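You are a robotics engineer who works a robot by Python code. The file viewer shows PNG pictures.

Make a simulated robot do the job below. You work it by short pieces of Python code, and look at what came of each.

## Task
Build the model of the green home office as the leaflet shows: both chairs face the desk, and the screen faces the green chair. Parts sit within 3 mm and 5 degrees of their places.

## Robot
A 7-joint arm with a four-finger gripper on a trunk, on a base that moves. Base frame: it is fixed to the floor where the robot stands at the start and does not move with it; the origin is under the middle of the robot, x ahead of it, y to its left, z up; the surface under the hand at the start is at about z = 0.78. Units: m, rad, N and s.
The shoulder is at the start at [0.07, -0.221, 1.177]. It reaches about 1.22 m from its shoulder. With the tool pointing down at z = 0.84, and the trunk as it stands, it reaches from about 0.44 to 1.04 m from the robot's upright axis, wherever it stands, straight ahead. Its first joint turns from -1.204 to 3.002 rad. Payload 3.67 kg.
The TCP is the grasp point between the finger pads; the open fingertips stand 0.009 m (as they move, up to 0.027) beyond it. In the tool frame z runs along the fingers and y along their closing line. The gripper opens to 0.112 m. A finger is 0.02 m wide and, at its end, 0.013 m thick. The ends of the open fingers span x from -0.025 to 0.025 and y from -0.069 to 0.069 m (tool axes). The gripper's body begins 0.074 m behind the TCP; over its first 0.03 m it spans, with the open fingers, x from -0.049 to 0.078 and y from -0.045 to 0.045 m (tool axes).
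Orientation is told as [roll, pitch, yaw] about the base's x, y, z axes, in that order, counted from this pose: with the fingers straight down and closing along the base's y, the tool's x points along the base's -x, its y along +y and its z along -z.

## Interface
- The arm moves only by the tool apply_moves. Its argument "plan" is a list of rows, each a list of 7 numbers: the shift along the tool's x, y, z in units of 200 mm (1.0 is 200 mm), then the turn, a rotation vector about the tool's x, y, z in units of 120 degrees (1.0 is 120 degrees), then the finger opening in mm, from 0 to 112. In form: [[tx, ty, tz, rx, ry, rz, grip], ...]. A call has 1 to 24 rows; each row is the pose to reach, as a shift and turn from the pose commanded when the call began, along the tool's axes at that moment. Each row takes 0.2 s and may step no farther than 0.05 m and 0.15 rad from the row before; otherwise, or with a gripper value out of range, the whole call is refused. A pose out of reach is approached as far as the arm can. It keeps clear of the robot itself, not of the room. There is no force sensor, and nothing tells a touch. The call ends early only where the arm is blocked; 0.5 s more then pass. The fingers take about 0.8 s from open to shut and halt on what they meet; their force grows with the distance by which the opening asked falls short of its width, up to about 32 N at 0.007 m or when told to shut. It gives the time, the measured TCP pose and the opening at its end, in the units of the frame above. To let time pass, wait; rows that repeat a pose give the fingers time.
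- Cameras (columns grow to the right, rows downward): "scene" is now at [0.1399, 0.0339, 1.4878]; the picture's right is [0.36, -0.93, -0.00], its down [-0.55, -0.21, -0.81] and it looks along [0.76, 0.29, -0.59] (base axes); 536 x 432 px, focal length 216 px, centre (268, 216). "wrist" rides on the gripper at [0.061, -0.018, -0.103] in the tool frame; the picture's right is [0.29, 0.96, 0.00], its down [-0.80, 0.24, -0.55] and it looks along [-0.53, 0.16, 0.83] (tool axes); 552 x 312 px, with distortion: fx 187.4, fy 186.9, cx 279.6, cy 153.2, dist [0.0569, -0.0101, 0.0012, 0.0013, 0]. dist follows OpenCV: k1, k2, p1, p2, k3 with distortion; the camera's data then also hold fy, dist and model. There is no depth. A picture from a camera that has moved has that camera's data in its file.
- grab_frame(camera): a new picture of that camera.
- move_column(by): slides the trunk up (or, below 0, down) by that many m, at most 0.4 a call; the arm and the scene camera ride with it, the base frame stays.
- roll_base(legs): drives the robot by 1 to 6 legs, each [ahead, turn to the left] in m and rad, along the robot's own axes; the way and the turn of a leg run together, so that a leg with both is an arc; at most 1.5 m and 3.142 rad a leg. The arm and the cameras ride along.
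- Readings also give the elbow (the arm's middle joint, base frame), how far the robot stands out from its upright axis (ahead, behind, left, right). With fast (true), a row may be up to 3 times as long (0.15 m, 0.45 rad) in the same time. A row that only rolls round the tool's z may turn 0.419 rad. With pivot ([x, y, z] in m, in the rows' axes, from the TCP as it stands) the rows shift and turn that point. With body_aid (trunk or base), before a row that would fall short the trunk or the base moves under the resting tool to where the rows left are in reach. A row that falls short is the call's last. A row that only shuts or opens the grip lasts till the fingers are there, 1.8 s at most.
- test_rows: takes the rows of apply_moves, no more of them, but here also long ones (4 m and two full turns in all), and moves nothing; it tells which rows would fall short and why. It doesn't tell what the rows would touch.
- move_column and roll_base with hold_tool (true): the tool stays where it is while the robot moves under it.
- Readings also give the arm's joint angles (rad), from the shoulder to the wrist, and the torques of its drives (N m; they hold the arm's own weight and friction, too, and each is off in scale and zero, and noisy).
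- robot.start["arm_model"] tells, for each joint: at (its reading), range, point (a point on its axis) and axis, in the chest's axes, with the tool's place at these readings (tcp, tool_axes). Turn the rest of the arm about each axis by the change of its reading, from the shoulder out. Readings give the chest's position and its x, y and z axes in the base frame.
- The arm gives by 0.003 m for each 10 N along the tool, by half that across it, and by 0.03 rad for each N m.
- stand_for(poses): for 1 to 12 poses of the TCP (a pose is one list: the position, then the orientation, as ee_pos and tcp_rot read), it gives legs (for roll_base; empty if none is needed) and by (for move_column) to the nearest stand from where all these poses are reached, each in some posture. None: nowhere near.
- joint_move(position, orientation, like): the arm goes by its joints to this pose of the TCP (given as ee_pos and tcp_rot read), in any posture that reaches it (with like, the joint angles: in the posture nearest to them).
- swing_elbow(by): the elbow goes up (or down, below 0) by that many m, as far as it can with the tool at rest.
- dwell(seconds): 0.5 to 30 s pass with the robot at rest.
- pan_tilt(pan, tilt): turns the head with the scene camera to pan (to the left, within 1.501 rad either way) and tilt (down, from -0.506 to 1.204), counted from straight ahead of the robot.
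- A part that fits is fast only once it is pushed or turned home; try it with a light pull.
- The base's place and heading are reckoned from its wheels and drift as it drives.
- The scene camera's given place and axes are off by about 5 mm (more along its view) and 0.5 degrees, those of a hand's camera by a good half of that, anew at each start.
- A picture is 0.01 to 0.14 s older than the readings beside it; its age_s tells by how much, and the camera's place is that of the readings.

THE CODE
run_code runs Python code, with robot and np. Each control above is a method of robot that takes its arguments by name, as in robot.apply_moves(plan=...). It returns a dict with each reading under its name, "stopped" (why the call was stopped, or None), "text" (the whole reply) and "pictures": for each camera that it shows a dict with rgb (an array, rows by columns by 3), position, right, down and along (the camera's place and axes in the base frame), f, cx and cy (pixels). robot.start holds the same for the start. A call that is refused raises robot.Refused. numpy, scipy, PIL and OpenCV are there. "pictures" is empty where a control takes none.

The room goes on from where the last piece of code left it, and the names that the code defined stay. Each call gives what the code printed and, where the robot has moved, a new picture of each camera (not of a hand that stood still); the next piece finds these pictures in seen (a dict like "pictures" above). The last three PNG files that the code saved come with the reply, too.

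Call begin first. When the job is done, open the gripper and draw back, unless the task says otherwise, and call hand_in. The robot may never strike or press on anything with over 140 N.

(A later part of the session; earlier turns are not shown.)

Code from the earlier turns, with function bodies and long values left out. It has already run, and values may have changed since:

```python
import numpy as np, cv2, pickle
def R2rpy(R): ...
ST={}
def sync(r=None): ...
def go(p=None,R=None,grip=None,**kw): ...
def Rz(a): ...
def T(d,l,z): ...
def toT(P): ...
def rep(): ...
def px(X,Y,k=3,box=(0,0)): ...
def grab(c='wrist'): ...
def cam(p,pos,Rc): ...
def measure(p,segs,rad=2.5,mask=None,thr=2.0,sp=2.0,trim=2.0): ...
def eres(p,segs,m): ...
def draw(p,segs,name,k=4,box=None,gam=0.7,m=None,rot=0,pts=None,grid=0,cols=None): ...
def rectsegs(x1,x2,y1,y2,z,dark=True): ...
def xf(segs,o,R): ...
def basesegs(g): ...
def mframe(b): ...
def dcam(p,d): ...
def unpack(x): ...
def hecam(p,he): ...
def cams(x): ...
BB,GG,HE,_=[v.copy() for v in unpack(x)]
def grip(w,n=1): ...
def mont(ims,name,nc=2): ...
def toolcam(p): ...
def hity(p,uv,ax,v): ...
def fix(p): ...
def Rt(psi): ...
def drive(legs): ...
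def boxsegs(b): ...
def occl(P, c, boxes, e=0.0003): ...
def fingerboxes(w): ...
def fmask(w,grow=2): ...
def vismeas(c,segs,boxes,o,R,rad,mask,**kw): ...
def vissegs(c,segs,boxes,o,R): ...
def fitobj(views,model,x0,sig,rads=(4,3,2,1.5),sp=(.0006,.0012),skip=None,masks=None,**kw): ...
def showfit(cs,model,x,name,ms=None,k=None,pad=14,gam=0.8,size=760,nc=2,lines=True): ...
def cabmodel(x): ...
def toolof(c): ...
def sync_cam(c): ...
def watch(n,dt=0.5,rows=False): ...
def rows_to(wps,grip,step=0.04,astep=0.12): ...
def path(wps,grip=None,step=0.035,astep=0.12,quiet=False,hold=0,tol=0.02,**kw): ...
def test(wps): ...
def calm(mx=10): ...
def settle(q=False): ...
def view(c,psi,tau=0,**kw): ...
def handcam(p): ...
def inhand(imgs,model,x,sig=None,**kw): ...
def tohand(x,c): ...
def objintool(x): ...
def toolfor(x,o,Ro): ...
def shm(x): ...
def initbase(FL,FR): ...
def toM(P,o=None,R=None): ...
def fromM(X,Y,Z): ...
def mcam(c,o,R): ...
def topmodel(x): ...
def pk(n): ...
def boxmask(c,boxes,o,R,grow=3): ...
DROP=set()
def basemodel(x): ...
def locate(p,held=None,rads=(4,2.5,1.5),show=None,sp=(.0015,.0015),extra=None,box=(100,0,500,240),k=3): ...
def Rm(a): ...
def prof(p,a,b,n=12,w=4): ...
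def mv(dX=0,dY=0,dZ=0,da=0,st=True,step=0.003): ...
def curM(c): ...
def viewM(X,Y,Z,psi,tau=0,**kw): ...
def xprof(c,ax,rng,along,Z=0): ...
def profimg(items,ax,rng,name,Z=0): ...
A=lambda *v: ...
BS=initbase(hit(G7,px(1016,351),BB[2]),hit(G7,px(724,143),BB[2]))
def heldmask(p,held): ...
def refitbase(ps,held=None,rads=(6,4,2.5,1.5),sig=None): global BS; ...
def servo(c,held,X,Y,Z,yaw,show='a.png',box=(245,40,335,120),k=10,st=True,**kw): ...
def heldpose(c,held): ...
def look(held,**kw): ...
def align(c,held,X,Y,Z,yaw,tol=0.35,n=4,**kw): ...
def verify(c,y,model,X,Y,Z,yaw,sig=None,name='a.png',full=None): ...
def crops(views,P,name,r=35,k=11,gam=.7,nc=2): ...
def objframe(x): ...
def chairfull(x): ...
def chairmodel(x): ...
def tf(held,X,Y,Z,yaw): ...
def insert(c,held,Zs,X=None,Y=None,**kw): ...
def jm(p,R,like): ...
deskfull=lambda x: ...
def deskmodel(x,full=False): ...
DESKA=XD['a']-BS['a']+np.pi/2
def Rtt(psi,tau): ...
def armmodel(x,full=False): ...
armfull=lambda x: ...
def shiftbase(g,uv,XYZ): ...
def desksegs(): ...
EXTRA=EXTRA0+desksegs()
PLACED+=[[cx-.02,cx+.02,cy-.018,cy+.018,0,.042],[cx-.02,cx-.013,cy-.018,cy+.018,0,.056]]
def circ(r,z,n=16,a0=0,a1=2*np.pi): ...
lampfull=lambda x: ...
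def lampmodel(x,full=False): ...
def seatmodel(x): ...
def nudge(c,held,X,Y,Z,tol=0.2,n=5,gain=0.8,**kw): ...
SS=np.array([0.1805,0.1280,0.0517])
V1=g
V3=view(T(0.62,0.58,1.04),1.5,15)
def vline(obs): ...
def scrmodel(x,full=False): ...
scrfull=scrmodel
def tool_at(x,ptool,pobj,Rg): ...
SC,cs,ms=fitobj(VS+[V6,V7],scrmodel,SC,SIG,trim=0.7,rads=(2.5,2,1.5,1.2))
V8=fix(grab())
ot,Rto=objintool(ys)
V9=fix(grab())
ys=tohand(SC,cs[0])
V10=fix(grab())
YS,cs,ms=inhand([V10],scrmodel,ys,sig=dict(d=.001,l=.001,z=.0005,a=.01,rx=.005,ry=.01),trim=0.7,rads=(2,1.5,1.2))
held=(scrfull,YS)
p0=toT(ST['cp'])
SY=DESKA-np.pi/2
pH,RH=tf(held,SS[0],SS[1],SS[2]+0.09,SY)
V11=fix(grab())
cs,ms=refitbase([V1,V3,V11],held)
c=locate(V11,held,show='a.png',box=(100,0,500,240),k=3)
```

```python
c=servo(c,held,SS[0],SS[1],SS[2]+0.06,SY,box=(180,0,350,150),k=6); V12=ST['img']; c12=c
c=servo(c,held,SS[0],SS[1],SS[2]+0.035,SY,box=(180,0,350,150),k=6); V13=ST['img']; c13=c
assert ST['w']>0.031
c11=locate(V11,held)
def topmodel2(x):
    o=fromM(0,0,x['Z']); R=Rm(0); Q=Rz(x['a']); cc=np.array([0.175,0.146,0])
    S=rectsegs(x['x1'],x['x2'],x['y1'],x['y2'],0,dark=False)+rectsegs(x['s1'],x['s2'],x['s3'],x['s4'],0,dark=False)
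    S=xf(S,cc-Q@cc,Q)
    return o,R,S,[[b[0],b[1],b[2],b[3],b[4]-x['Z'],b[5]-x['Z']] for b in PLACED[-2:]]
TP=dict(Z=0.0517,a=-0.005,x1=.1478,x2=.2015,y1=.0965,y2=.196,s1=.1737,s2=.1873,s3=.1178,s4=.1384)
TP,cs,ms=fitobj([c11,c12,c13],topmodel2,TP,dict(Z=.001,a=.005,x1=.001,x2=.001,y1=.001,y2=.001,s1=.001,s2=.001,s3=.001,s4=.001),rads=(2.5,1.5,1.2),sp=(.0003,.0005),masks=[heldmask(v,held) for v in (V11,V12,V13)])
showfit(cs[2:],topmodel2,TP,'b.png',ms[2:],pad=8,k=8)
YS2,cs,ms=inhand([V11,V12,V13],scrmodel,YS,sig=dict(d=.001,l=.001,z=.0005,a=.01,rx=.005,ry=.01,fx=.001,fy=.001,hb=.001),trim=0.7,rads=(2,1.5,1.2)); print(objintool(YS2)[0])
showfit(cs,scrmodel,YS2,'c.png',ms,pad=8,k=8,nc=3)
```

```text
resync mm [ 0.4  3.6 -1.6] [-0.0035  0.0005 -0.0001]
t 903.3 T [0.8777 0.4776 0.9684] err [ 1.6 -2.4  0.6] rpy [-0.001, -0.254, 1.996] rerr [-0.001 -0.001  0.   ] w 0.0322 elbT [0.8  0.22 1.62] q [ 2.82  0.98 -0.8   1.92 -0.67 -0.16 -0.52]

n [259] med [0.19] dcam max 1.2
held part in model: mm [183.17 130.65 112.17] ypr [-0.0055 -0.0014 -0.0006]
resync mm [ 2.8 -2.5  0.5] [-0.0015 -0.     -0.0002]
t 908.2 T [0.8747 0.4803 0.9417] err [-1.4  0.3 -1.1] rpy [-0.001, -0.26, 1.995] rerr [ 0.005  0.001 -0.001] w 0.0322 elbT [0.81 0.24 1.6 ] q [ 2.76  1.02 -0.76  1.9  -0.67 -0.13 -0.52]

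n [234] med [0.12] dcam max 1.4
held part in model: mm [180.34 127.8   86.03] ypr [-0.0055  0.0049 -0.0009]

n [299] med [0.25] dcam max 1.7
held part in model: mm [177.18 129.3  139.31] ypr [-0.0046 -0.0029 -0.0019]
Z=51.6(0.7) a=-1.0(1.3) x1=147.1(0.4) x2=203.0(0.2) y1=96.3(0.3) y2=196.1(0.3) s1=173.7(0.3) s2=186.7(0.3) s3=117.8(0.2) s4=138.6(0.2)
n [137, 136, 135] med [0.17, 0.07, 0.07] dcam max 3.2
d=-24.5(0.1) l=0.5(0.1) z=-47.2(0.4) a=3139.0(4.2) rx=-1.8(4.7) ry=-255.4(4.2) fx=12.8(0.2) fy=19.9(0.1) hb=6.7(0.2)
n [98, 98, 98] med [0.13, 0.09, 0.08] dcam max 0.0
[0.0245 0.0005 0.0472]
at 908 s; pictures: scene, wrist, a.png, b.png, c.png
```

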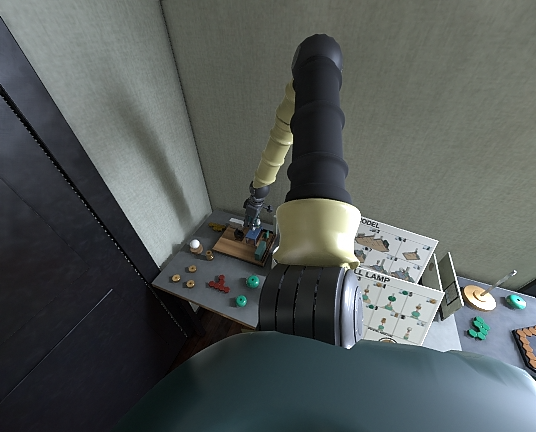

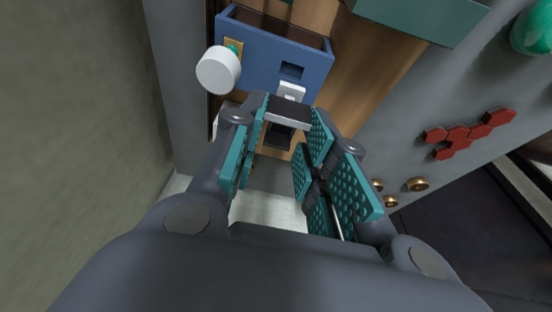

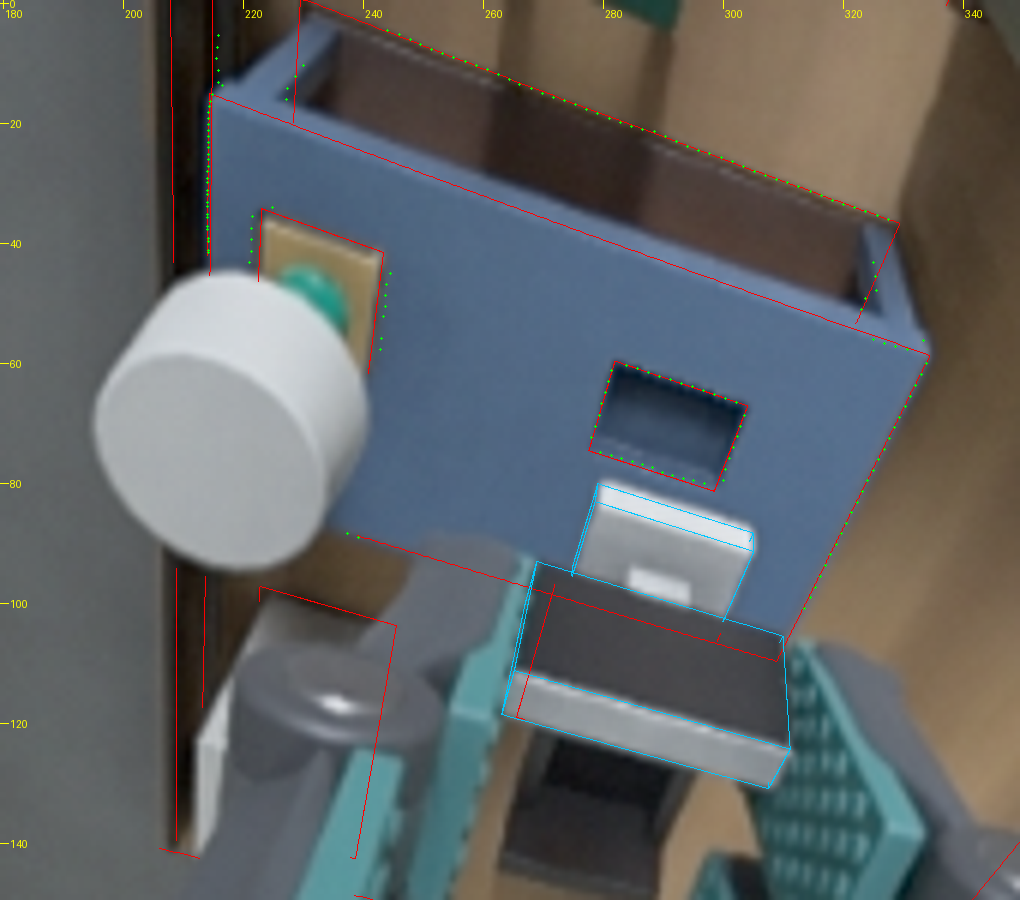

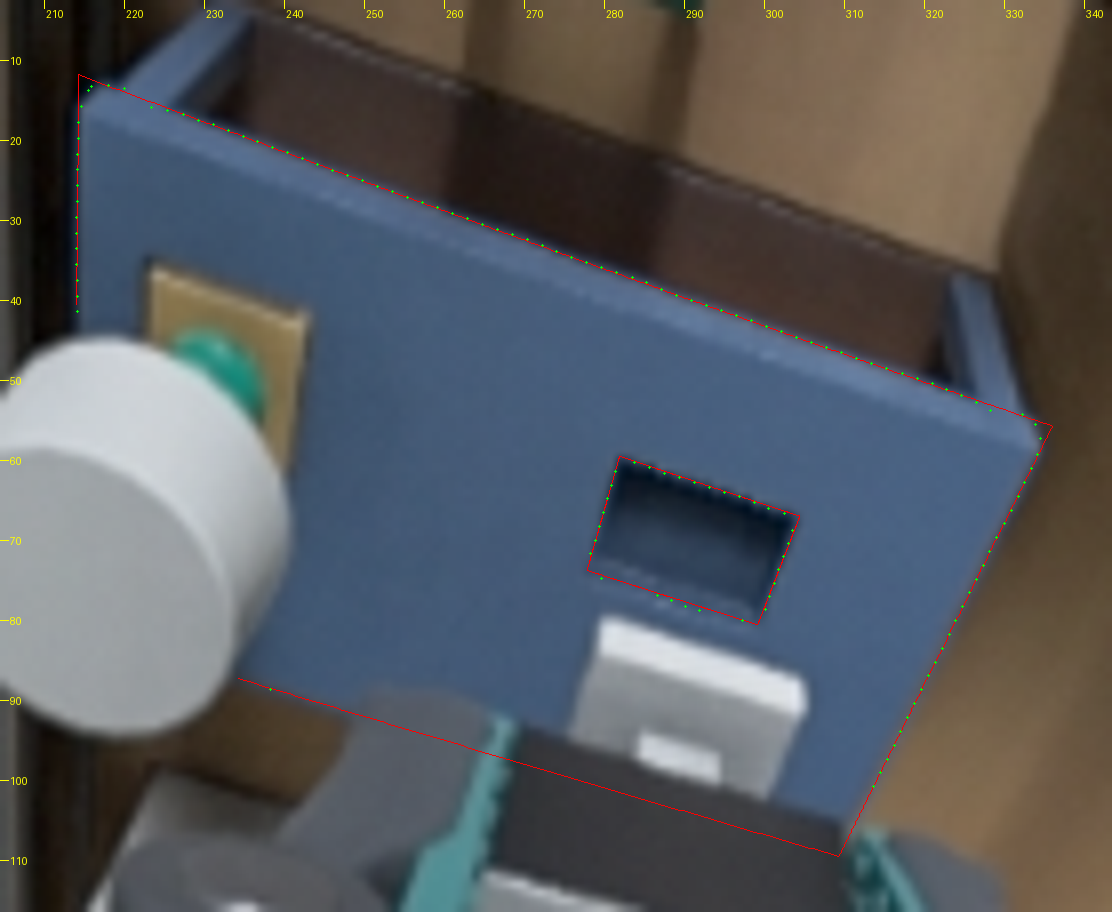

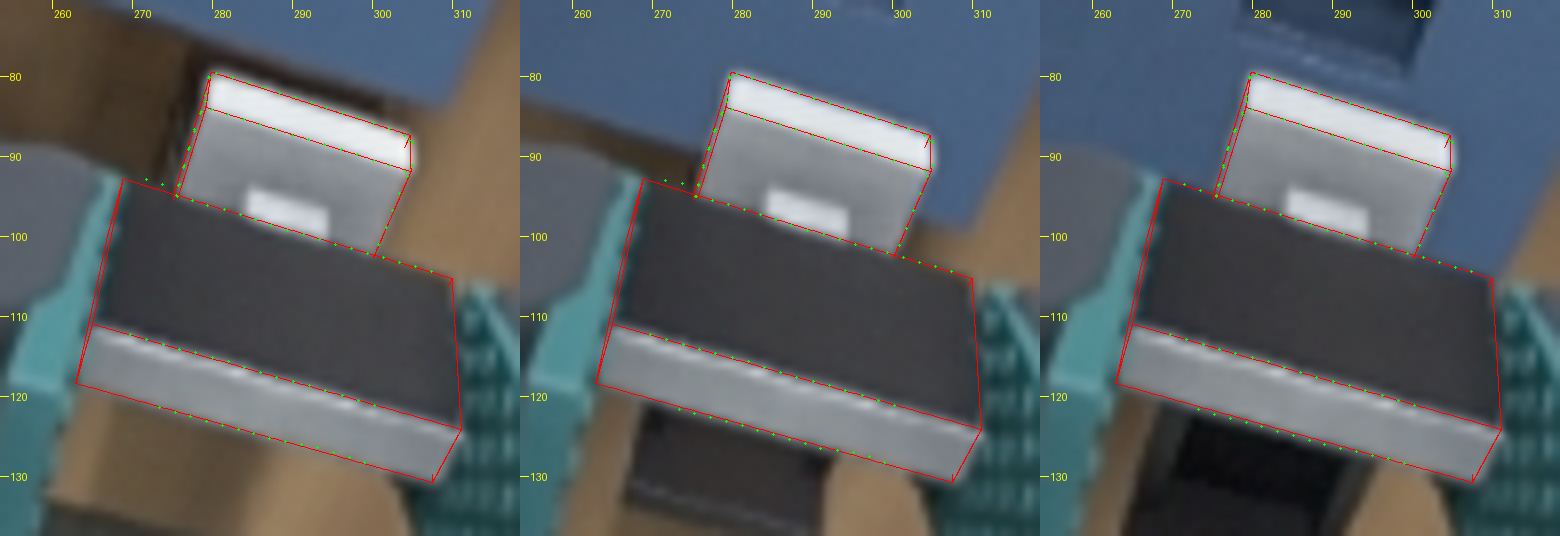

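```python
YS=YS2; held=(scrfull,YS)
EXTRA0=list(EXTRA); DROP0=set(DROP)
o_,R_,S_,B_=topmodel2(TP); EXTRA=[(s[0]+[0,0,TP['Z']],s[1]+[0,0,TP['Z']],0) for i,s in enumerate(S_) if i not in (7,3)]
print([ (np.round(s[0]*1000),np.round(s[1]*1000)) for s in EXTRA])
nb=len(basesegs(GG)); print(nb,DROP)
for i,s in enumerate(basesegs(GG)):
    if s is not None: print(i,np.round(s[0]*1000),np.round(s[1]*1000),end=' | ')
SS=np.array([0.18035,0.1282,0.0516]); SY=-0.002
KW=dict(box=(262,55,322,112),k=13)
c=locate(V13,held)
c=servo(c,held,SS[0],SS[1]-0.001,SS[2]+0.015,SY,box=(180,20,350,150),k=6); V14=ST['img']
```

```text
[(array([147.,  96.,  52.]), array([203.,  96.,  52.])), (array([203.,  96.,  52.]), array([203., 196.,  52.])), (array([203., 196.,  52.]), array([147., 196.,  52.])), (array([174., 118.,  52.]), array([187., 118.,  52.])), (array([187., 118.,  52.]), array([187., 139.,  52.])), (array([187., 139.,  52.]), array([174., 139.,  52.]))]
22 set()
0 [ 15. 167.   0.] [ 96. 167.   0.] | 1 [ 96. 167.   0.] [ 96. 198.   0.] | 2 [ 96. 198.   0.] [ 15. 198.   0.] | 3 [ 15. 198.   0.] [ 15. 167.   0.] | 4 [229.  14.   0.] [260.  14.   0.] | 6 [260. 103.   0.] [229. 103.   0.] | 7 [229. 103.   0.] [229.  14.   0.] | 8 [220. 141.   0.] [250. 141.   0.] | 9 [250. 141.   0.] [250. 171.   0.] | 10 [250. 171.   0.] [220. 171.   0.] | 11 [220. 171.   0.] [220. 141.   0.] | 12 [148.  96.   0.] [202.  96.   0.] | 13 [202.  96.   0.] [202. 197.   0.] | 14 [202. 197.   0.] [148. 197.   0.] | 15 [148. 197.   0.] [148.  96.   0.] | 16 [79. 96.  0.] [122.  96.   0.] | 17 [122.  96.   0.] [122. 135.   0.] | 18 [122. 135.   0.] [ 79. 135.   0.] | 19 [ 79. 135.   0.] [79. 96.  0.] | 20 [0. 0. 0.] [  0. 221.   0.] | 21 [0. 0. 0.] [281.   0.   0.] | 
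n [247] med [0.13] dcam max 1.7
held part in model: mm [180.   127.79  86.58] ypr [-0.0037  0.0019 -0.0013]
resync mm [-0.3  0.6 -0.2] [0.0024 0.0002 0.0001]
t 912.4 T [0.8746 0.4798 0.9228] err [-0.5 -0.6  0.2] rpy [-0.001, -0.26, 1.995] rerr [ 0.004  0.003 -0.003] w 0.0322 elbT [0.82 0.24 1.58] q [ 2.7   1.03 -0.73  1.89 -0.68 -0.1  -0.51]

n [255] med [0.14] dcam max 1.7
held part in model: mm [179.9  127.24  66.37] ypr [-0.0039  0.0027 -0.0014]
at 912 s; pictures: scene, wrist, a.png
```

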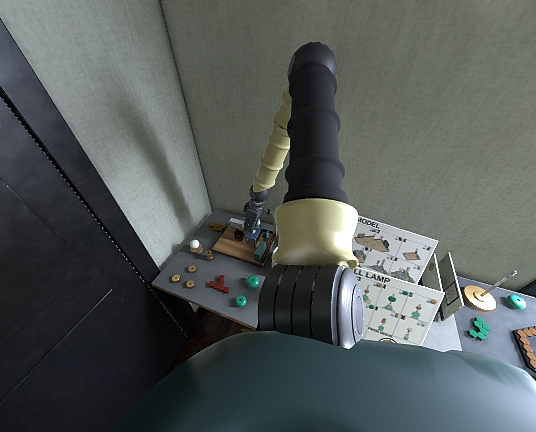

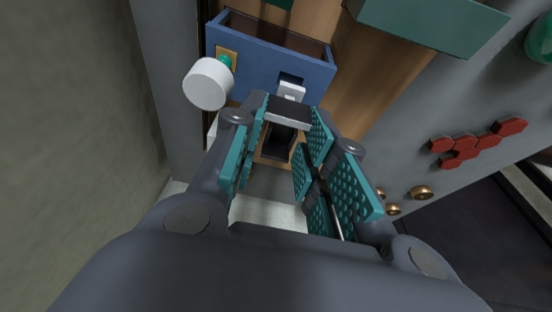

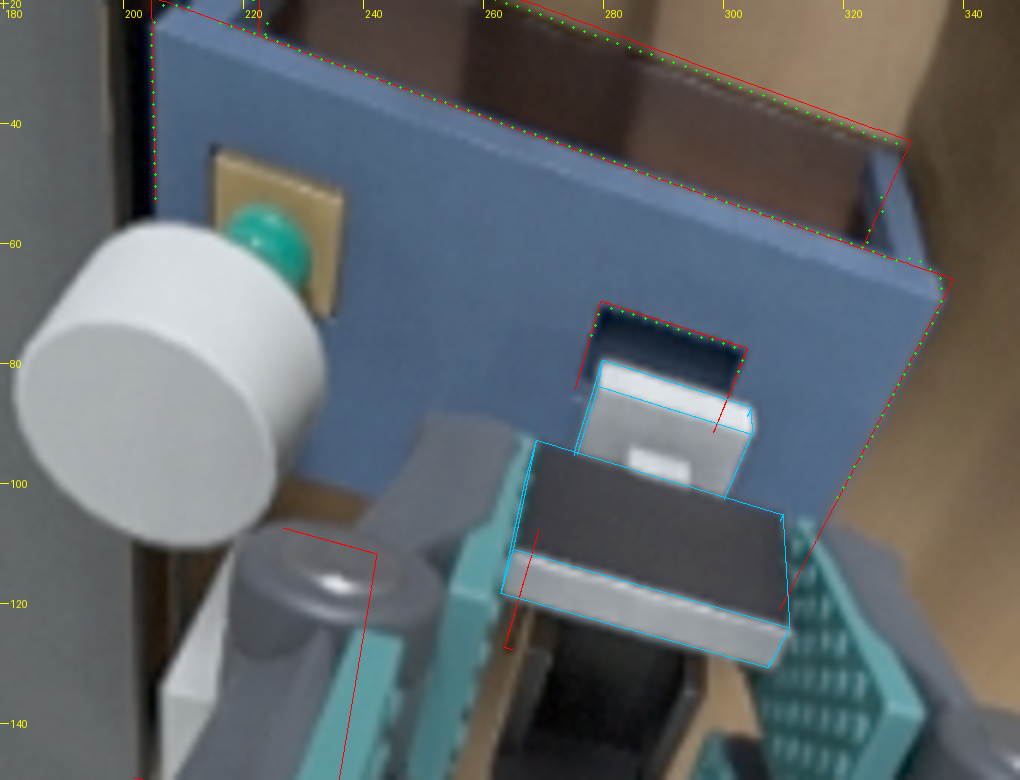

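```python
tc=toolcam(V14)
pts={n:hity(tc,uv,0,0.026) for n,uv in dict(kc=(235,116.5),kout=(217.5,117),kin=(253,119),klow=(230,106),tipout=(250,89.5),mid=(240,106)).items()}
pF,RF=tf(held,SS[0],SS[1],0.0465,SY)
for n,P in pts.items(): print(n,np.round(P*1000,1),np.round(toM(pF+RF@P)*1000,1))
DROP={12,13,14,15}
c=locate(V14,held)
```

```text
kc [ 26.  -28.3 -27.5] [200.7 156.8 118.5]
kout [ 26.  -34.3 -32.3] [201.9 162.8 123.1]
kin [ 26.  -20.8 -25.1] [200.  149.3 116.2]
klow [ 26.  -32.5 -18. ] [198.2 161.  109.3]
tipout [ 26.  -27.4  15.8] [189.7 156.   76.6]
mid [ 26.  -28.4 -14.6] [197.4 156.9 106. ]

n [188] med [0.06] dcam max 0.9
held part in model: mm [179.82 127.24  66.27] ypr [-0.004   0.0043 -0.0018]
at 912 s; pictures: none, as the robot has not moved
```

```python
P,e=heldpose(c,held)
mv(SS[0]*1000-P[0],SS[1]*1000-P[1],56-P[2]); c=look(held,**KW)
c=nudge(c,held,SS[0],SS[1],0.0538,tol=0.25,n=4,gain=0.6,**KW); print(ST['r']['joint torques'])
```

```text
t 918.4 T [0.8741 0.4791 0.9126] err [-1.9 -0.7  0.3] rpy [-0.001, -0.26, 1.995] rerr [ 0.004  0.003 -0.003] w 0.0322 elbT [0.82 0.25 1.58] q [ 2.67  1.04 -0.71  1.88 -0.68 -0.09 -0.51]

n [175] med [0.06] dcam max 1.1
held part in model: mm [179.7  127.76  56.56] ypr [-0.0042  0.003  -0.0015]
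t 921.4 T [0.8755 0.4792 0.9118] err [-0.9 -0.3  1.1] rpy [-0.001, -0.26, 1.995] rerr [ 0.004  0.003 -0.003] w 0.0322 elbT [0.82 0.25 1.58] q [ 2.67  1.04 -0.71  1.88 -0.68 -0.09 -0.51]

n [169] med [0.05] dcam max 0.7
held part in model: mm [180.09 127.91  54.9 ] ypr [-0.0045  0.0033 -0.0013]
t 923.8 T [0.8771 0.4795 0.91  ] err [ 0.6  0.2 -0. ] rpy [-0.001, -0.26, 1.995] rerr [ 0.004  0.003 -0.003] w 0.0322 elbT [0.82 0.25 1.58] q [ 2.66  1.04 -0.71  1.88 -0.68 -0.09 -0.51]

n [170] med [0.05] dcam max 0.8
held part in model: mm [179.99 129.    53.74] ypr [-0.004   0.0034 -0.0014]
t 928.8 T [0.8753 0.48   0.9094] err [-0.8  1.  -0.6] rpy [-0.001, -0.26, 1.995] rerr [ 0.004  0.003 -0.003] w 0.0322 elbT [0.82 0.25 1.57] q [ 2.66  1.05 -0.71  1.88 -0.68 -0.09 -0.51]

n [172] med [0.04] dcam max 0.7
held part in model: mm [180.15 128.22  53.25] ypr [-0.0037  0.0038 -0.0014]
aligned
[18.6, -41.71, 5.65, -5.61, 0.35, 0.86, 0.08]
at 929 s; pictures: scene, wrist, a.png
```

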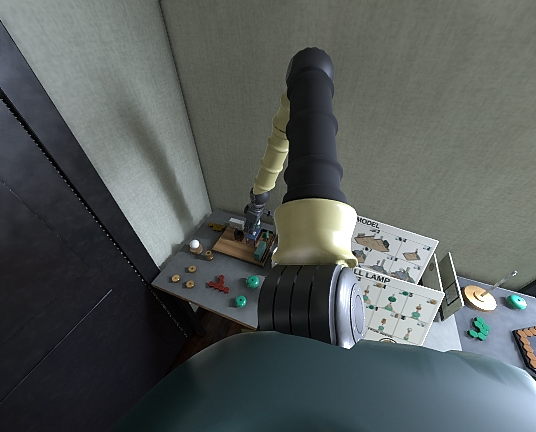

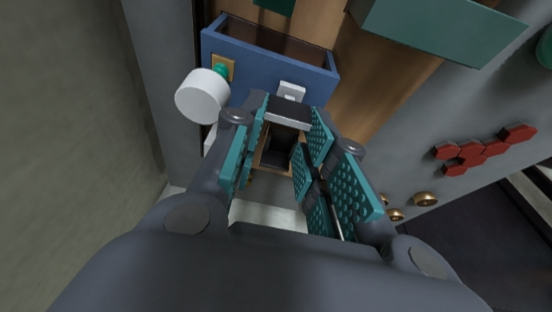

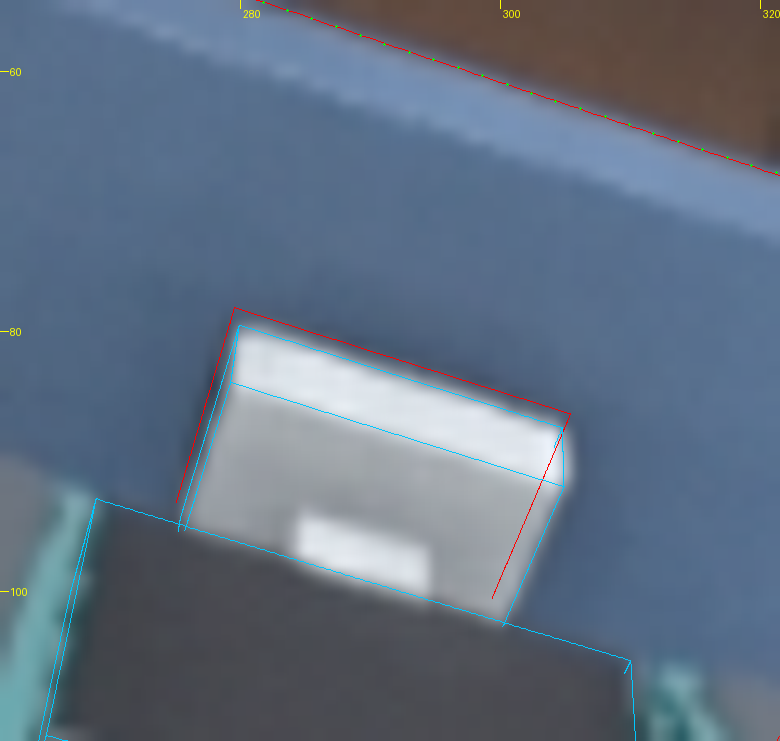

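```python
def down(c,held,model,X,Y,n=6,dz=1.6,lim=.2,**kw):
    for i in range(n):
        P,e=heldpose(c,held)
        mv(np.clip(X*1000-P[0],-lim,lim),np.clip(Y*1000-P[1],-lim,lim),-dz); c=look(held,**kw); print(ST['r']['joint torques'])
        inhand([ST['img']],model,held[1],trim=0.7,thr=1.5,rads=(2,1.5,1.2),sig=dict(d=.001,l=.001,z=.0005,a=.01,rx=.005,ry=.01))
        if heldpose(c,held)[0][2]>P[2]-0.35*dz: print('resisted'); break
    return c
c=down(c,held,scrmodel,0.1801,0.1282,n=3,**KW)
```

```text
t 931.0 T [0.8751 0.48   0.9091] err [-1.   0.9  0.7] rpy [-0.001, -0.26, 1.995] rerr [ 0.004  0.003 -0.003] w 0.0322 elbT [0.82 0.25 1.57] q [ 2.66  1.05 -0.71  1.88 -0.68 -0.08 -0.51]

n [171] med [0.06] dcam max 0.8
held part in model: mm [180.41 128.38  52.15] ypr [-0.0042  0.0033 -0.0009]
[18.5, -40.58, 5.63, -5.37, 0.25, 0.59, 0.06]
d=-24.5(0.1) l=0.5(0.1) z=-47.1(0.4) a=3138.7(6.0) rx=-2.9(4.8) ry=-254.9(4.6)
n [98] med [0.15] dcam max 0.0
t 934.0 T [0.875  0.479  0.9067] err [-0.9 -0.3 -0.1] rpy [-0.001, -0.26, 1.995] rerr [ 0.004  0.003 -0.003] w 0.0322 elbT [0.82 0.25 1.57] q [ 2.66  1.05 -0.7   1.87 -0.68 -0.08 -0.51]

n [174] med [0.06] dcam max 1.0
held part in model: mm [180.17 128.31  50.32] ypr [-0.0043  0.004  -0.0016]
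[19.55, -40.97, 6.32, -5.55, 0.28, 0.62, 0.02]
d=-24.5(0.1) l=0.5(0.1) z=-47.1(0.4) a=3137.9(6.1) rx=-2.9(4.8) ry=-254.4(4.6)
n [98] med [0.16] dcam max 0.0
t 937.7 T [0.8747 0.4786 0.9062] err [-1.  -0.7  1. ] rpy [-0.002, -0.256, 1.998] rerr [ 0.     0.001 -0.   ] w 0.0322 elbT [0.82 0.24 1.57] q [ 2.66  1.07 -0.7   1.85 -0.69 -0.1  -0.52]

n [172] med [0.07] dcam max 1.1
held part in model: mm [180.49 128.07  49.91] ypr [-0.0036  0.0015 -0.0011]
[16.77, -39.9, 5.58, -4.84, 0.15, 0.53, 0.08]
d=-24.5(0.1) l=0.5(0.1) z=-47.1(0.4) a=3138.7(6.1) rx=-2.8(4.8) ry=-254.4(4.6)
n [98] med [0.15] dcam max 0.0
resisted
at 938 s; pictures: scene, wrist, a.png
```

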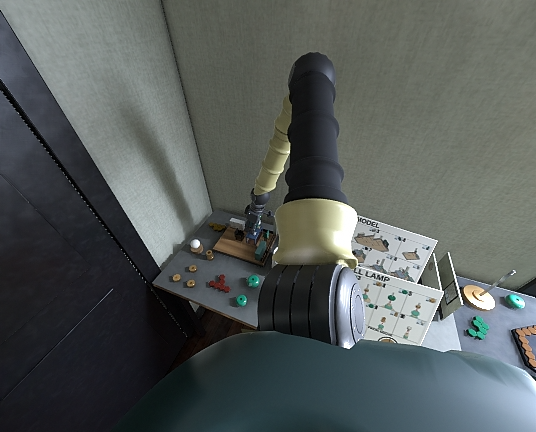

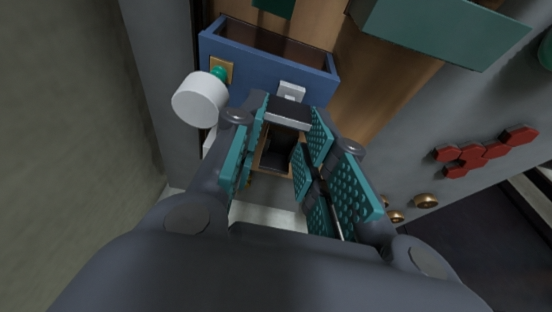

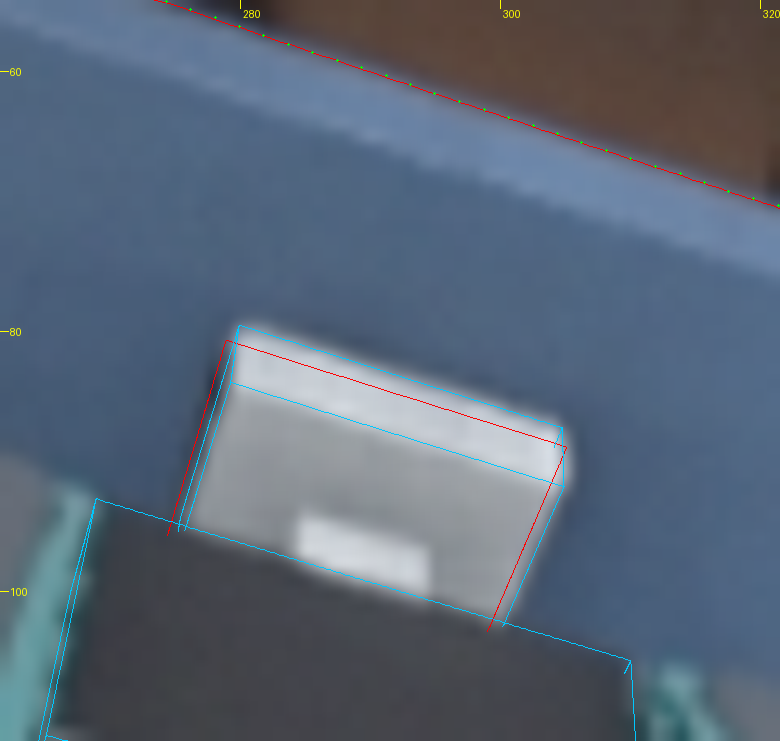

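```python
mv(0,0,2.5); c=look(held,**KW)
c=nudge(c,held,0.1794,0.12835,0.0513,tol=0.25,n=4,gain=0.6,**KW)
c=down(c,held,scrmodel,0.1794,0.12835,n=3,**KW)
```

```text
t 943.5 T [0.8739 0.4788 0.9088] err [-1.8 -0.6  1.1] rpy [-0.002, -0.256, 1.997] rerr [ 0.     0.001 -0.001] w 0.0322 elbT [0.82 0.25 1.58] q [ 2.66  1.04 -0.7   1.88 -0.68 -0.08 -0.51]

n [172] med [0.06] dcam max 1.2
held part in model: mm [180.17 128.02  52.18] ypr [-0.0037  0.0022 -0.0015]
t 949.8 T [0.8756 0.4797 0.9064] err [-0.3 -0.1 -0.8] rpy [-0.002, -0.256, 1.997] rerr [ 0.     0.001 -0.001] w 0.0322 elbT [0.82 0.25 1.57] q [ 2.66  1.05 -0.7   1.87 -0.68 -0.08 -0.51]

n [173] med [0.06] dcam max 0.7
held part in model: mm [179.8  128.54  50.44] ypr [-0.004   0.0013 -0.0011]
t 951.7 T [0.8757 0.4798 0.9063] err [-0.1 -0.3 -1.4] rpy [-0.002, -0.256, 1.997] rerr [ 0.     0.001 -0.001] w 0.0322 elbT [0.82 0.25 1.57] q [ 2.66  1.05 -0.7   1.87 -0.68 -0.08 -0.51]

n [173] med [0.06] dcam max 0.7
held part in model: mm [179.76 128.65  50.35] ypr [-0.0041  0.0013 -0.0014]
t 953.8 T [0.8762 0.4789 0.9089] err [ 0.6 -1.4  0.6] rpy [-0.002, -0.256, 1.997] rerr [ 0.     0.001 -0.001] w 0.0322 elbT [0.82 0.25 1.57] q [ 2.66  1.05 -0.7   1.87 -0.68 -0.09 -0.51]

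n [173] med [0.07] dcam max 1.0
held part in model: mm [179.12 128.5   51.15] ypr [-0.0038  0.0022 -0.0016]
t 956.1 T [0.8754 0.4793 0.9092] err [-0.1 -0.8  0.8] rpy [-0.002, -0.256, 1.997] rerr [ 0.     0.001 -0.001] w 0.0322 elbT [0.82 0.25 1.57] q [ 2.66  1.05 -0.7   1.87 -0.68 -0.09 -0.51]

n [174] med [0.05] dcam max 1.1
held part in model: mm [179.38 128.72  51.98] ypr [-0.0037  0.0021 -0.0015]
t 961.1 T [0.8749 0.4787 0.9058] err [-0.4 -1.4 -1. ] rpy [-0.002, -0.256, 1.997] rerr [ 0.     0.001 -0.001] w 0.0322 elbT [0.82 0.25 1.57] q [ 2.66  1.06 -0.7   1.86 -0.68 -0.09 -0.51]

n [172] med [0.06] dcam max 1.1
held part in model: mm [179.93 127.76  49.93] ypr [-0.0038  0.0019 -0.0013]
[18.62, -40.13, 5.79, -4.86, 0.3, 0.59, -0.08]
d=-24.5(0.1) l=0.5(0.1) z=-47.1(0.4) a=3138.3(6.1) rx=-2.9(4.8) ry=-254.5(4.6)
n [98] med [0.16] dcam max 0.0
t 966.1 T [0.8765 0.4799 0.9047] err [ 1.  -0.3 -0.5] rpy [-0.002, -0.258, 1.998] rerr [ 0.002  0.002 -0.   ] w 0.0322 elbT [0.82 0.25 1.57] q [ 2.65  1.06 -0.7   1.86 -0.68 -0.09 -0.51]

n [173] med [0.11] dcam max 1.0
held part in model: mm [178.35 127.92  48.09] ypr [-0.0037  0.0027  0.0007]
[17.97, -41.73, 5.69, -4.84, 0.39, 0.89, 0.11]
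d=-24.2(0.1) l=0.5(0.1) z=-47.2(0.4) a=3138.2(6.3) rx=-3.0(4.8) ry=-248.0(4.5)
n [98] med [0.16] dcam max 0.0
t 972.2 T [0.8752 0.4804 0.9034] err [-0.5  0.3 -0.2] rpy [-0.002, -0.259, 1.998] rerr [ 0.003  0.002 -0.   ] w 0.0322 elbT [0.82 0.25 1.57] q [ 2.65  1.05 -0.7   1.87 -0.68 -0.08 -0.51]

n [174] med [0.07] dcam max 1.0
held part in model: mm [178.43 127.71  47.08] ypr [-0.0034  0.0052  0.0001]
[19.42, -40.61, 6.05, -4.67, 0.33, 0.57, -0.04]
d=-24.2(0.1) l=0.5(0.1) z=-47.2(0.4) a=3138.6(6.6) rx=-2.9(4.9) ry=-247.4(5.2)
n [98] med [0.21] dcam max 0.0
at 972 s; pictures: scene, wrist, a.png
```

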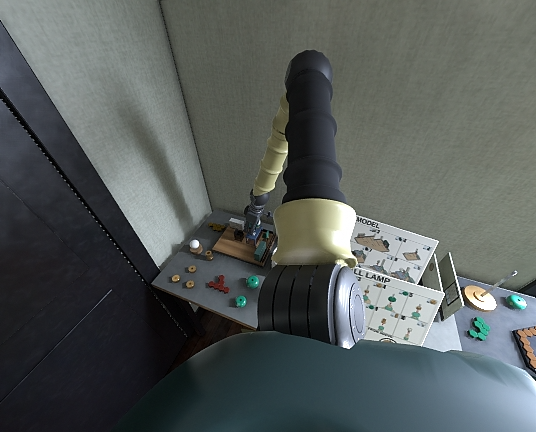

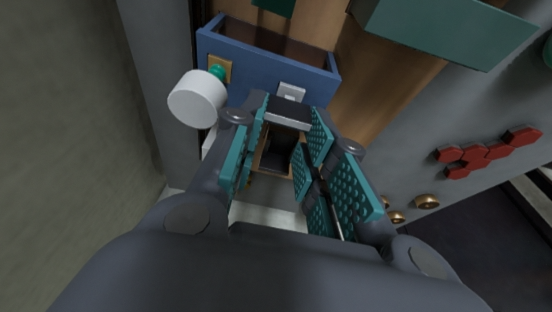

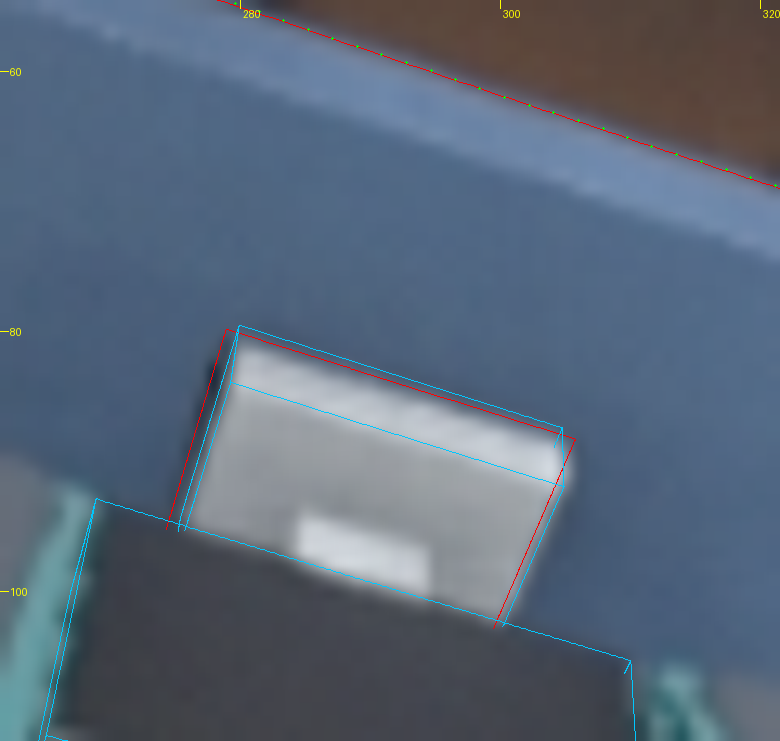

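```python
c=down(c,held,scrmodel,0.1786,0.128,n=4,lim=0.1,**KW)
```

```text
t 975.1 T [0.876  0.4793 0.9025] err [ 0.1 -0.7  0.5] rpy [-0.002, -0.259, 1.998] rerr [ 0.003  0.002 -0.   ] w 0.0322 elbT [0.82 0.25 1.57] q [ 2.64  1.05 -0.69  1.87 -0.68 -0.08 -0.51]

n [176] med [0.08] dcam max 1.5
held part in model: mm [178.38 127.98  45.86] ypr [-0.0036  0.0058 -0.    ]
[18.22, -41.29, 6.32, -4.68, 0.22, 0.68, 0.13]
d=-24.5(0.2) l=0.5(0.1) z=-47.1(0.5) a=3138.9(6.5) rx=-2.5(4.9) ry=-255.9(5.8)
n [71] med [0.13] dcam max 0.0
t 979.0 T [0.8746 0.4801 0.9005] err [-1.2  0.2  0.1] rpy [-0.004, -0.259, 1.999] rerr [0.004 0.    0.   ] w 0.0322 elbT [0.82 0.25 1.56] q [ 2.65  1.08 -0.69  1.85 -0.69 -0.1  -0.52]

n [172] med [0.06] dcam max 1.2
held part in model: mm [178.46 127.87  44.87] ypr [-0.002   0.0049  0.0007]
[16.46, -37.83, 3.42, -3.42, 0.38, 0.01, -0.09]
d=-24.5(0.2) l=0.5(0.1) z=-47.1(0.5) a=3138.6(6.5) rx=-2.5(4.9) ry=-256.6(5.8)
n [72] med [0.15] dcam max 0.0
t 981.1 T [0.8745 0.4799 0.9004] err [-1.5  0.1  1.6] rpy [-0.003, -0.262, 2.0] rerr [0.006 0.002 0.002] w 0.0322 elbT [0.83 0.25 1.56] q [ 2.65  1.08 -0.69  1.85 -0.69 -0.1  -0.52]

n [174] med [0.07] dcam max 1.2
held part in model: mm [178.43 127.83  44.79] ypr [-0.0016  0.0067  0.0011]
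[14.61, -35.92, 2.99, -3.33, 0.2, -0.45, 0.15]
d=-24.6(0.2) l=0.5(0.1) z=-47.1(0.5) a=3139.2(6.5) rx=-2.4(4.9) ry=-256.7(5.8)
n [75] med [0.15] dcam max 0.0
resisted
at 981 s; pictures: scene, wrist, a.png
```

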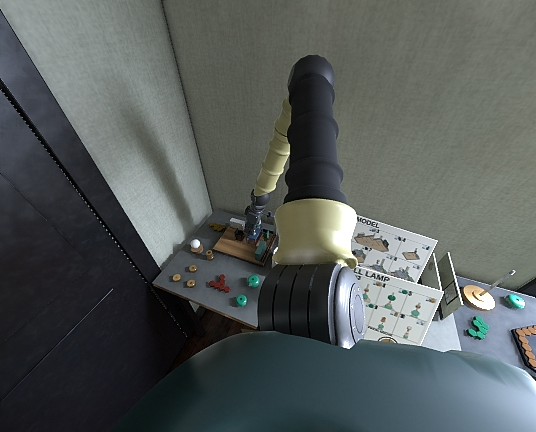

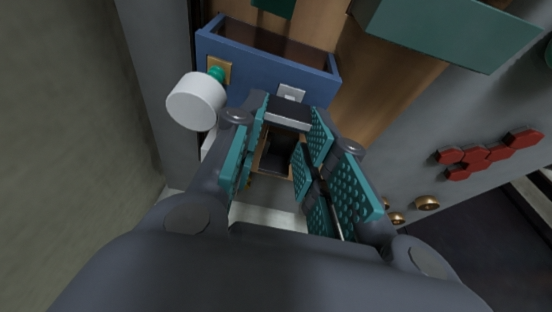

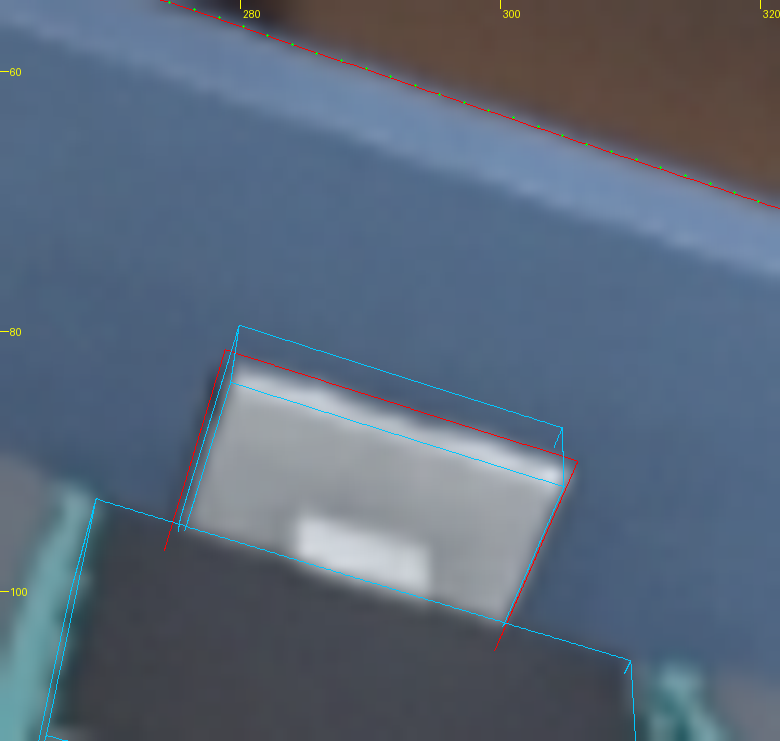

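```python
mv(0,0,2.0); c=look(held,**KW)
grip(38,3); calm(); V15=fix(grab())
mv(0,0,14,step=0.004); V16=fix(grab())
mv(0,0,40,step=0.012); V17=fix(grab()); c=locate(V17)
X3=verify(c,YS,scrmodel,0.1786,0.128,0.045,SY)
mont([draw(v,[],None,4,(150,10,360,160),0.8) for v in (V15,V17)],'b.png',2)
```

```text
t 983.3 T [0.8741 0.4796 0.901 ] err [-1.8 -0.2  0.2] rpy [-0.003, -0.26, 1.999] rerr [0.004 0.002 0.001] w 0.0322 elbT [0.82 0.25 1.56] q [ 2.65  1.08 -0.69  1.85 -0.69 -0.1  -0.52]

n [176] med [0.06] dcam max 1.4
held part in model: mm [178.45 127.73  44.86] ypr [-0.002   0.0048  0.0008]
grip 38 -> 0.0379 None
t 999.7 T [0.8754 0.4792 0.9152] err [-0.6 -0.6  0.4] rpy [-0.002, -0.259, 1.999] rerr [0.003 0.002 0.001] w 0.0379 elbT [0.82 0.25 1.58] q [ 2.68  1.04 -0.72  1.88 -0.68 -0.09 -0.51]
t 1009.2 T [0.8769 0.4796 0.9534] err [ 1.  -0.2 -1.4] rpy [-0.002, -0.26, 1.999] rerr [0.004 0.002 0.001] w 0.0379 elbT [0.81 0.23 1.61] q [ 2.79  1.   -0.78  1.91 -0.66 -0.14 -0.53]

n [211] med [0.05] dcam max 0.9
d=875.3(0.2) l=469.7(0.5) z=848.1(1.0) a=-1533.0(6.1)
n [107] med [0.22] dcam max 0.0
in model [179.1 127.4  44. ] want [178.6 128.   45. ] dyaw 0.0016 0 0
at 1009 s; pictures: scene, wrist, a.png, b.png
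```

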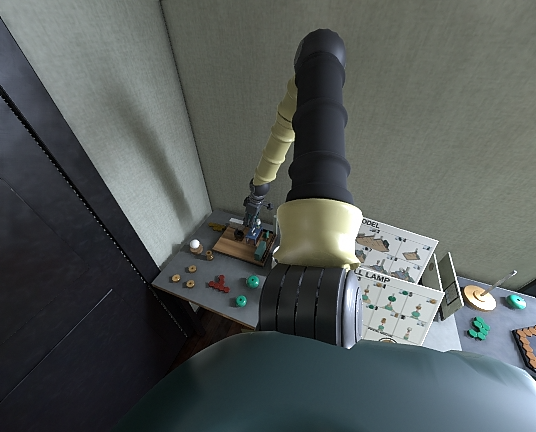

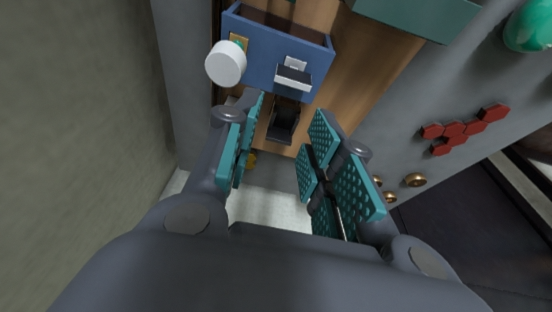

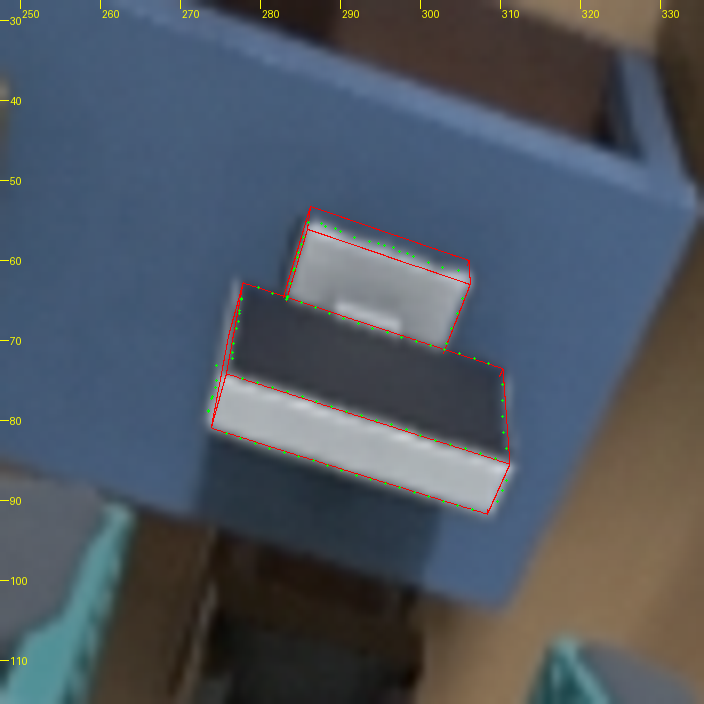

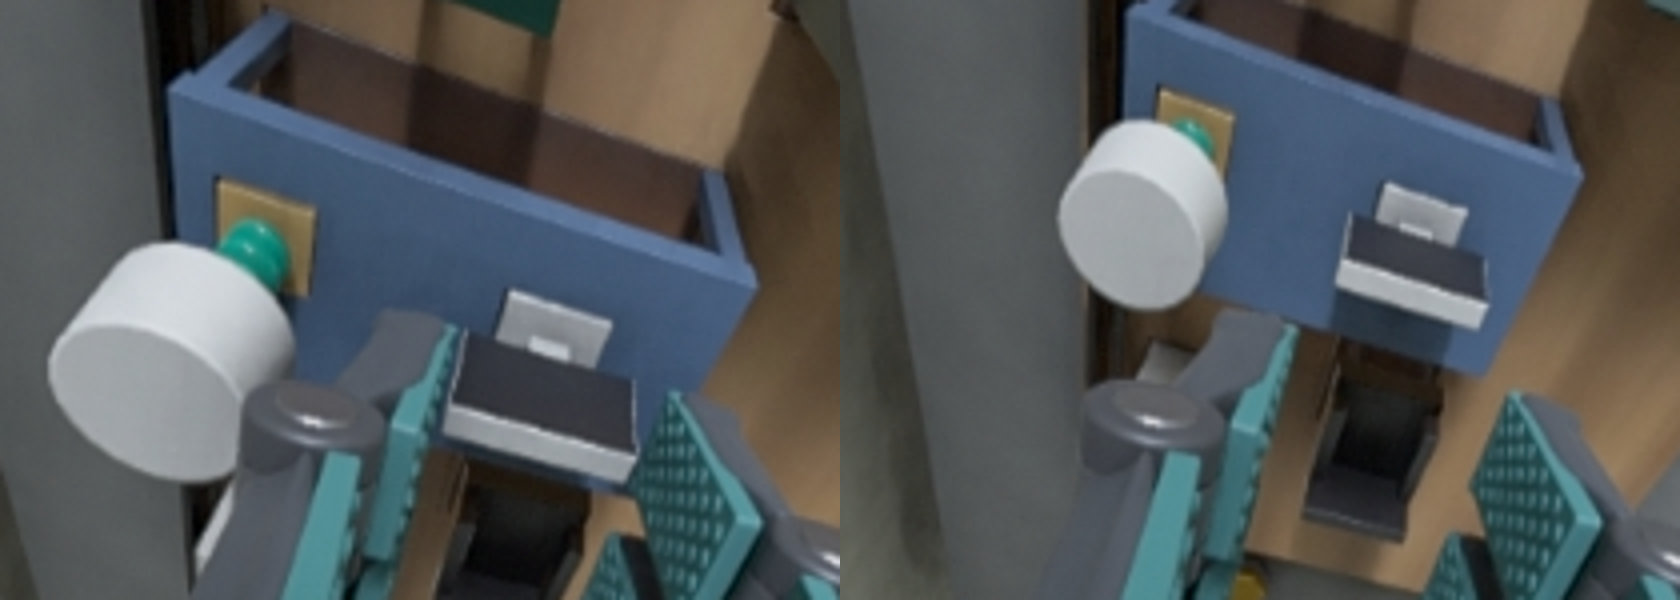

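```python
PLACED.append([.175,.181,.112,.144,.06,.082])
EXTRA=[s for s in EXTRA0]; DROP=set()
for i,s in enumerate(EXTRA): print(i,np.round(s[0]*1000,1),np.round(s[1]*1000,1),np.ndim(s[2]))
print(np.round(np.array(PLACED)*1000))
Rq=Rz(BS['a'])@Rtt(np.pi/2,0)
test([(fromM(0.20,0.19,0.21),Rq),(fromM(0.235,0.19,0.20),Rq),(fromM(0.10,0.21,0.17),Rq),(fromM(0.0,0.20,0.10),Rq)])
print(robot.stand_for(poses=[list(fromM(0.19,0.211,z))+list(R2rpy(Rq)) for z in (0.15,0.35)]))
```

```text
0 [267.8  15.    9. ] [267.8 200.    9. ] 1
1 [274.  15.   9.] [274. 200.   9.] 1
2 [ 15.  207.7   9. ] [260.  207.7   9. ] 1
3 [ 15.  213.8   9. ] [260.  213.8   9. ] 1
4 [201.2  96.4  51.7] [201.7 196.   51.7] 0
5 [201.7 196.   51.7] [148.1 196.2  51.7] 0
6 [148.1 196.2  51.7] [147.5  96.6  51.7] 0
7 [147.5  96.6  51.7] [201.2  96.4  51.7] 0
8 [191.  172.7  51.7] [191.1 189.   51.7] 1
9 [191.1 189.   51.7] [174.5 189.1  51.7] 1
10 [174.5 189.1  51.7] [174.4 172.8  51.7] 1
11 [174.4 172.8  51.7] [191.  172.7  51.7] 1
12 [187.2 118.   51.7] [187.3 138.5  51.7] 1
13 [187.3 138.5  51.7] [173.6 138.6  51.7] 1
14 [173.6 138.6  51.7] [173.5 118.1  51.7] 1
15 [173.5 118.1  51.7] [187.2 118.   51.7] 1
[[ 16.  96. 168. 198.   0.  53.]
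 [265. 268.   8. 204.   0.   9.]
 [274. 277.   8. 204.   0.   9.]
 [  8. 264. 205. 208.   0.   9.]
 [  8. 264. 214. 217.   0.   9.]
 [264. 278. 204. 218.   0. 146.]
 [230. 260.  14. 102.   0.  54.]
 [221. 249. 142. 170.   0.  32.]
 [243. 249. 142. 170.   0.  63.]
 [149. 201.  97. 195.  43.  51.]
 [ 81. 121.  97. 133.   0.  42.]
 [ 81.  88.  97. 133.   0.  56.]
 [170. 196. 168. 194.  82. 102.]
 [178. 188. 176. 186.  52.  82.]
 [175. 181. 112. 144.  60.  82.]]
every row is in reach
{'stopped': None, 'text': 'legs: []\nby: 0.0', 'legs': [], 'by': 0.0, 'pictures': {}}
at 1009 s; pictures: scene, wrist
```

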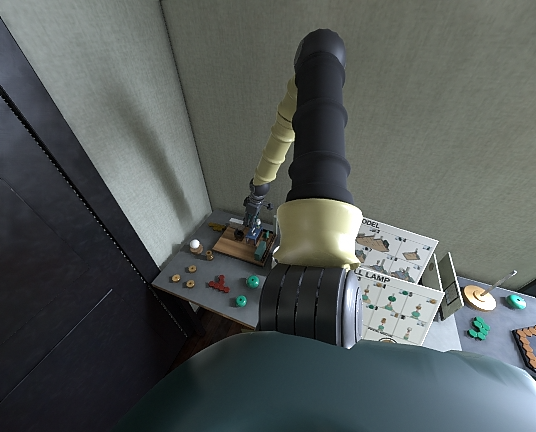

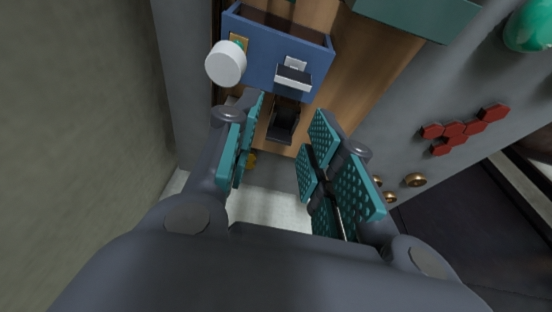

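```python
EXTRA=EXTRA0[:8]
path([(fromM(0.17,0.12,0.20),None),(fromM(0.08,0.10,0.25),Rz(BS['a'])@Rtt(np.pi/2,5))],quiet=True)
grip(70,2)
drive([[-0.17,0]]); calm(); sync()
g=fix(grab()); G0=g; draw(g,vissegs(g,*[basemodel(BS)[i] for i in (2,3,0,1)]),'a.png',3,None,0.8,grid=20)
```

```text
grip 70 -> 0.0696 None
stopped None robotT [ 0.1496 -0.1462  0.    ] 1.6030000000000002
t 1015.3 T [0.8504 0.3993 1.0562] err [0. 0. 0.] rpy [-0.002, -0.093, 1.999] rerr [0. 0. 0.] w 0.0696 elbT [0.75 0.12 1.68] q [ 2.69  0.81 -0.56  1.84 -0.59 -0.46 -0.39]
at 1018 s; pictures: scene, wrist, a.png
```

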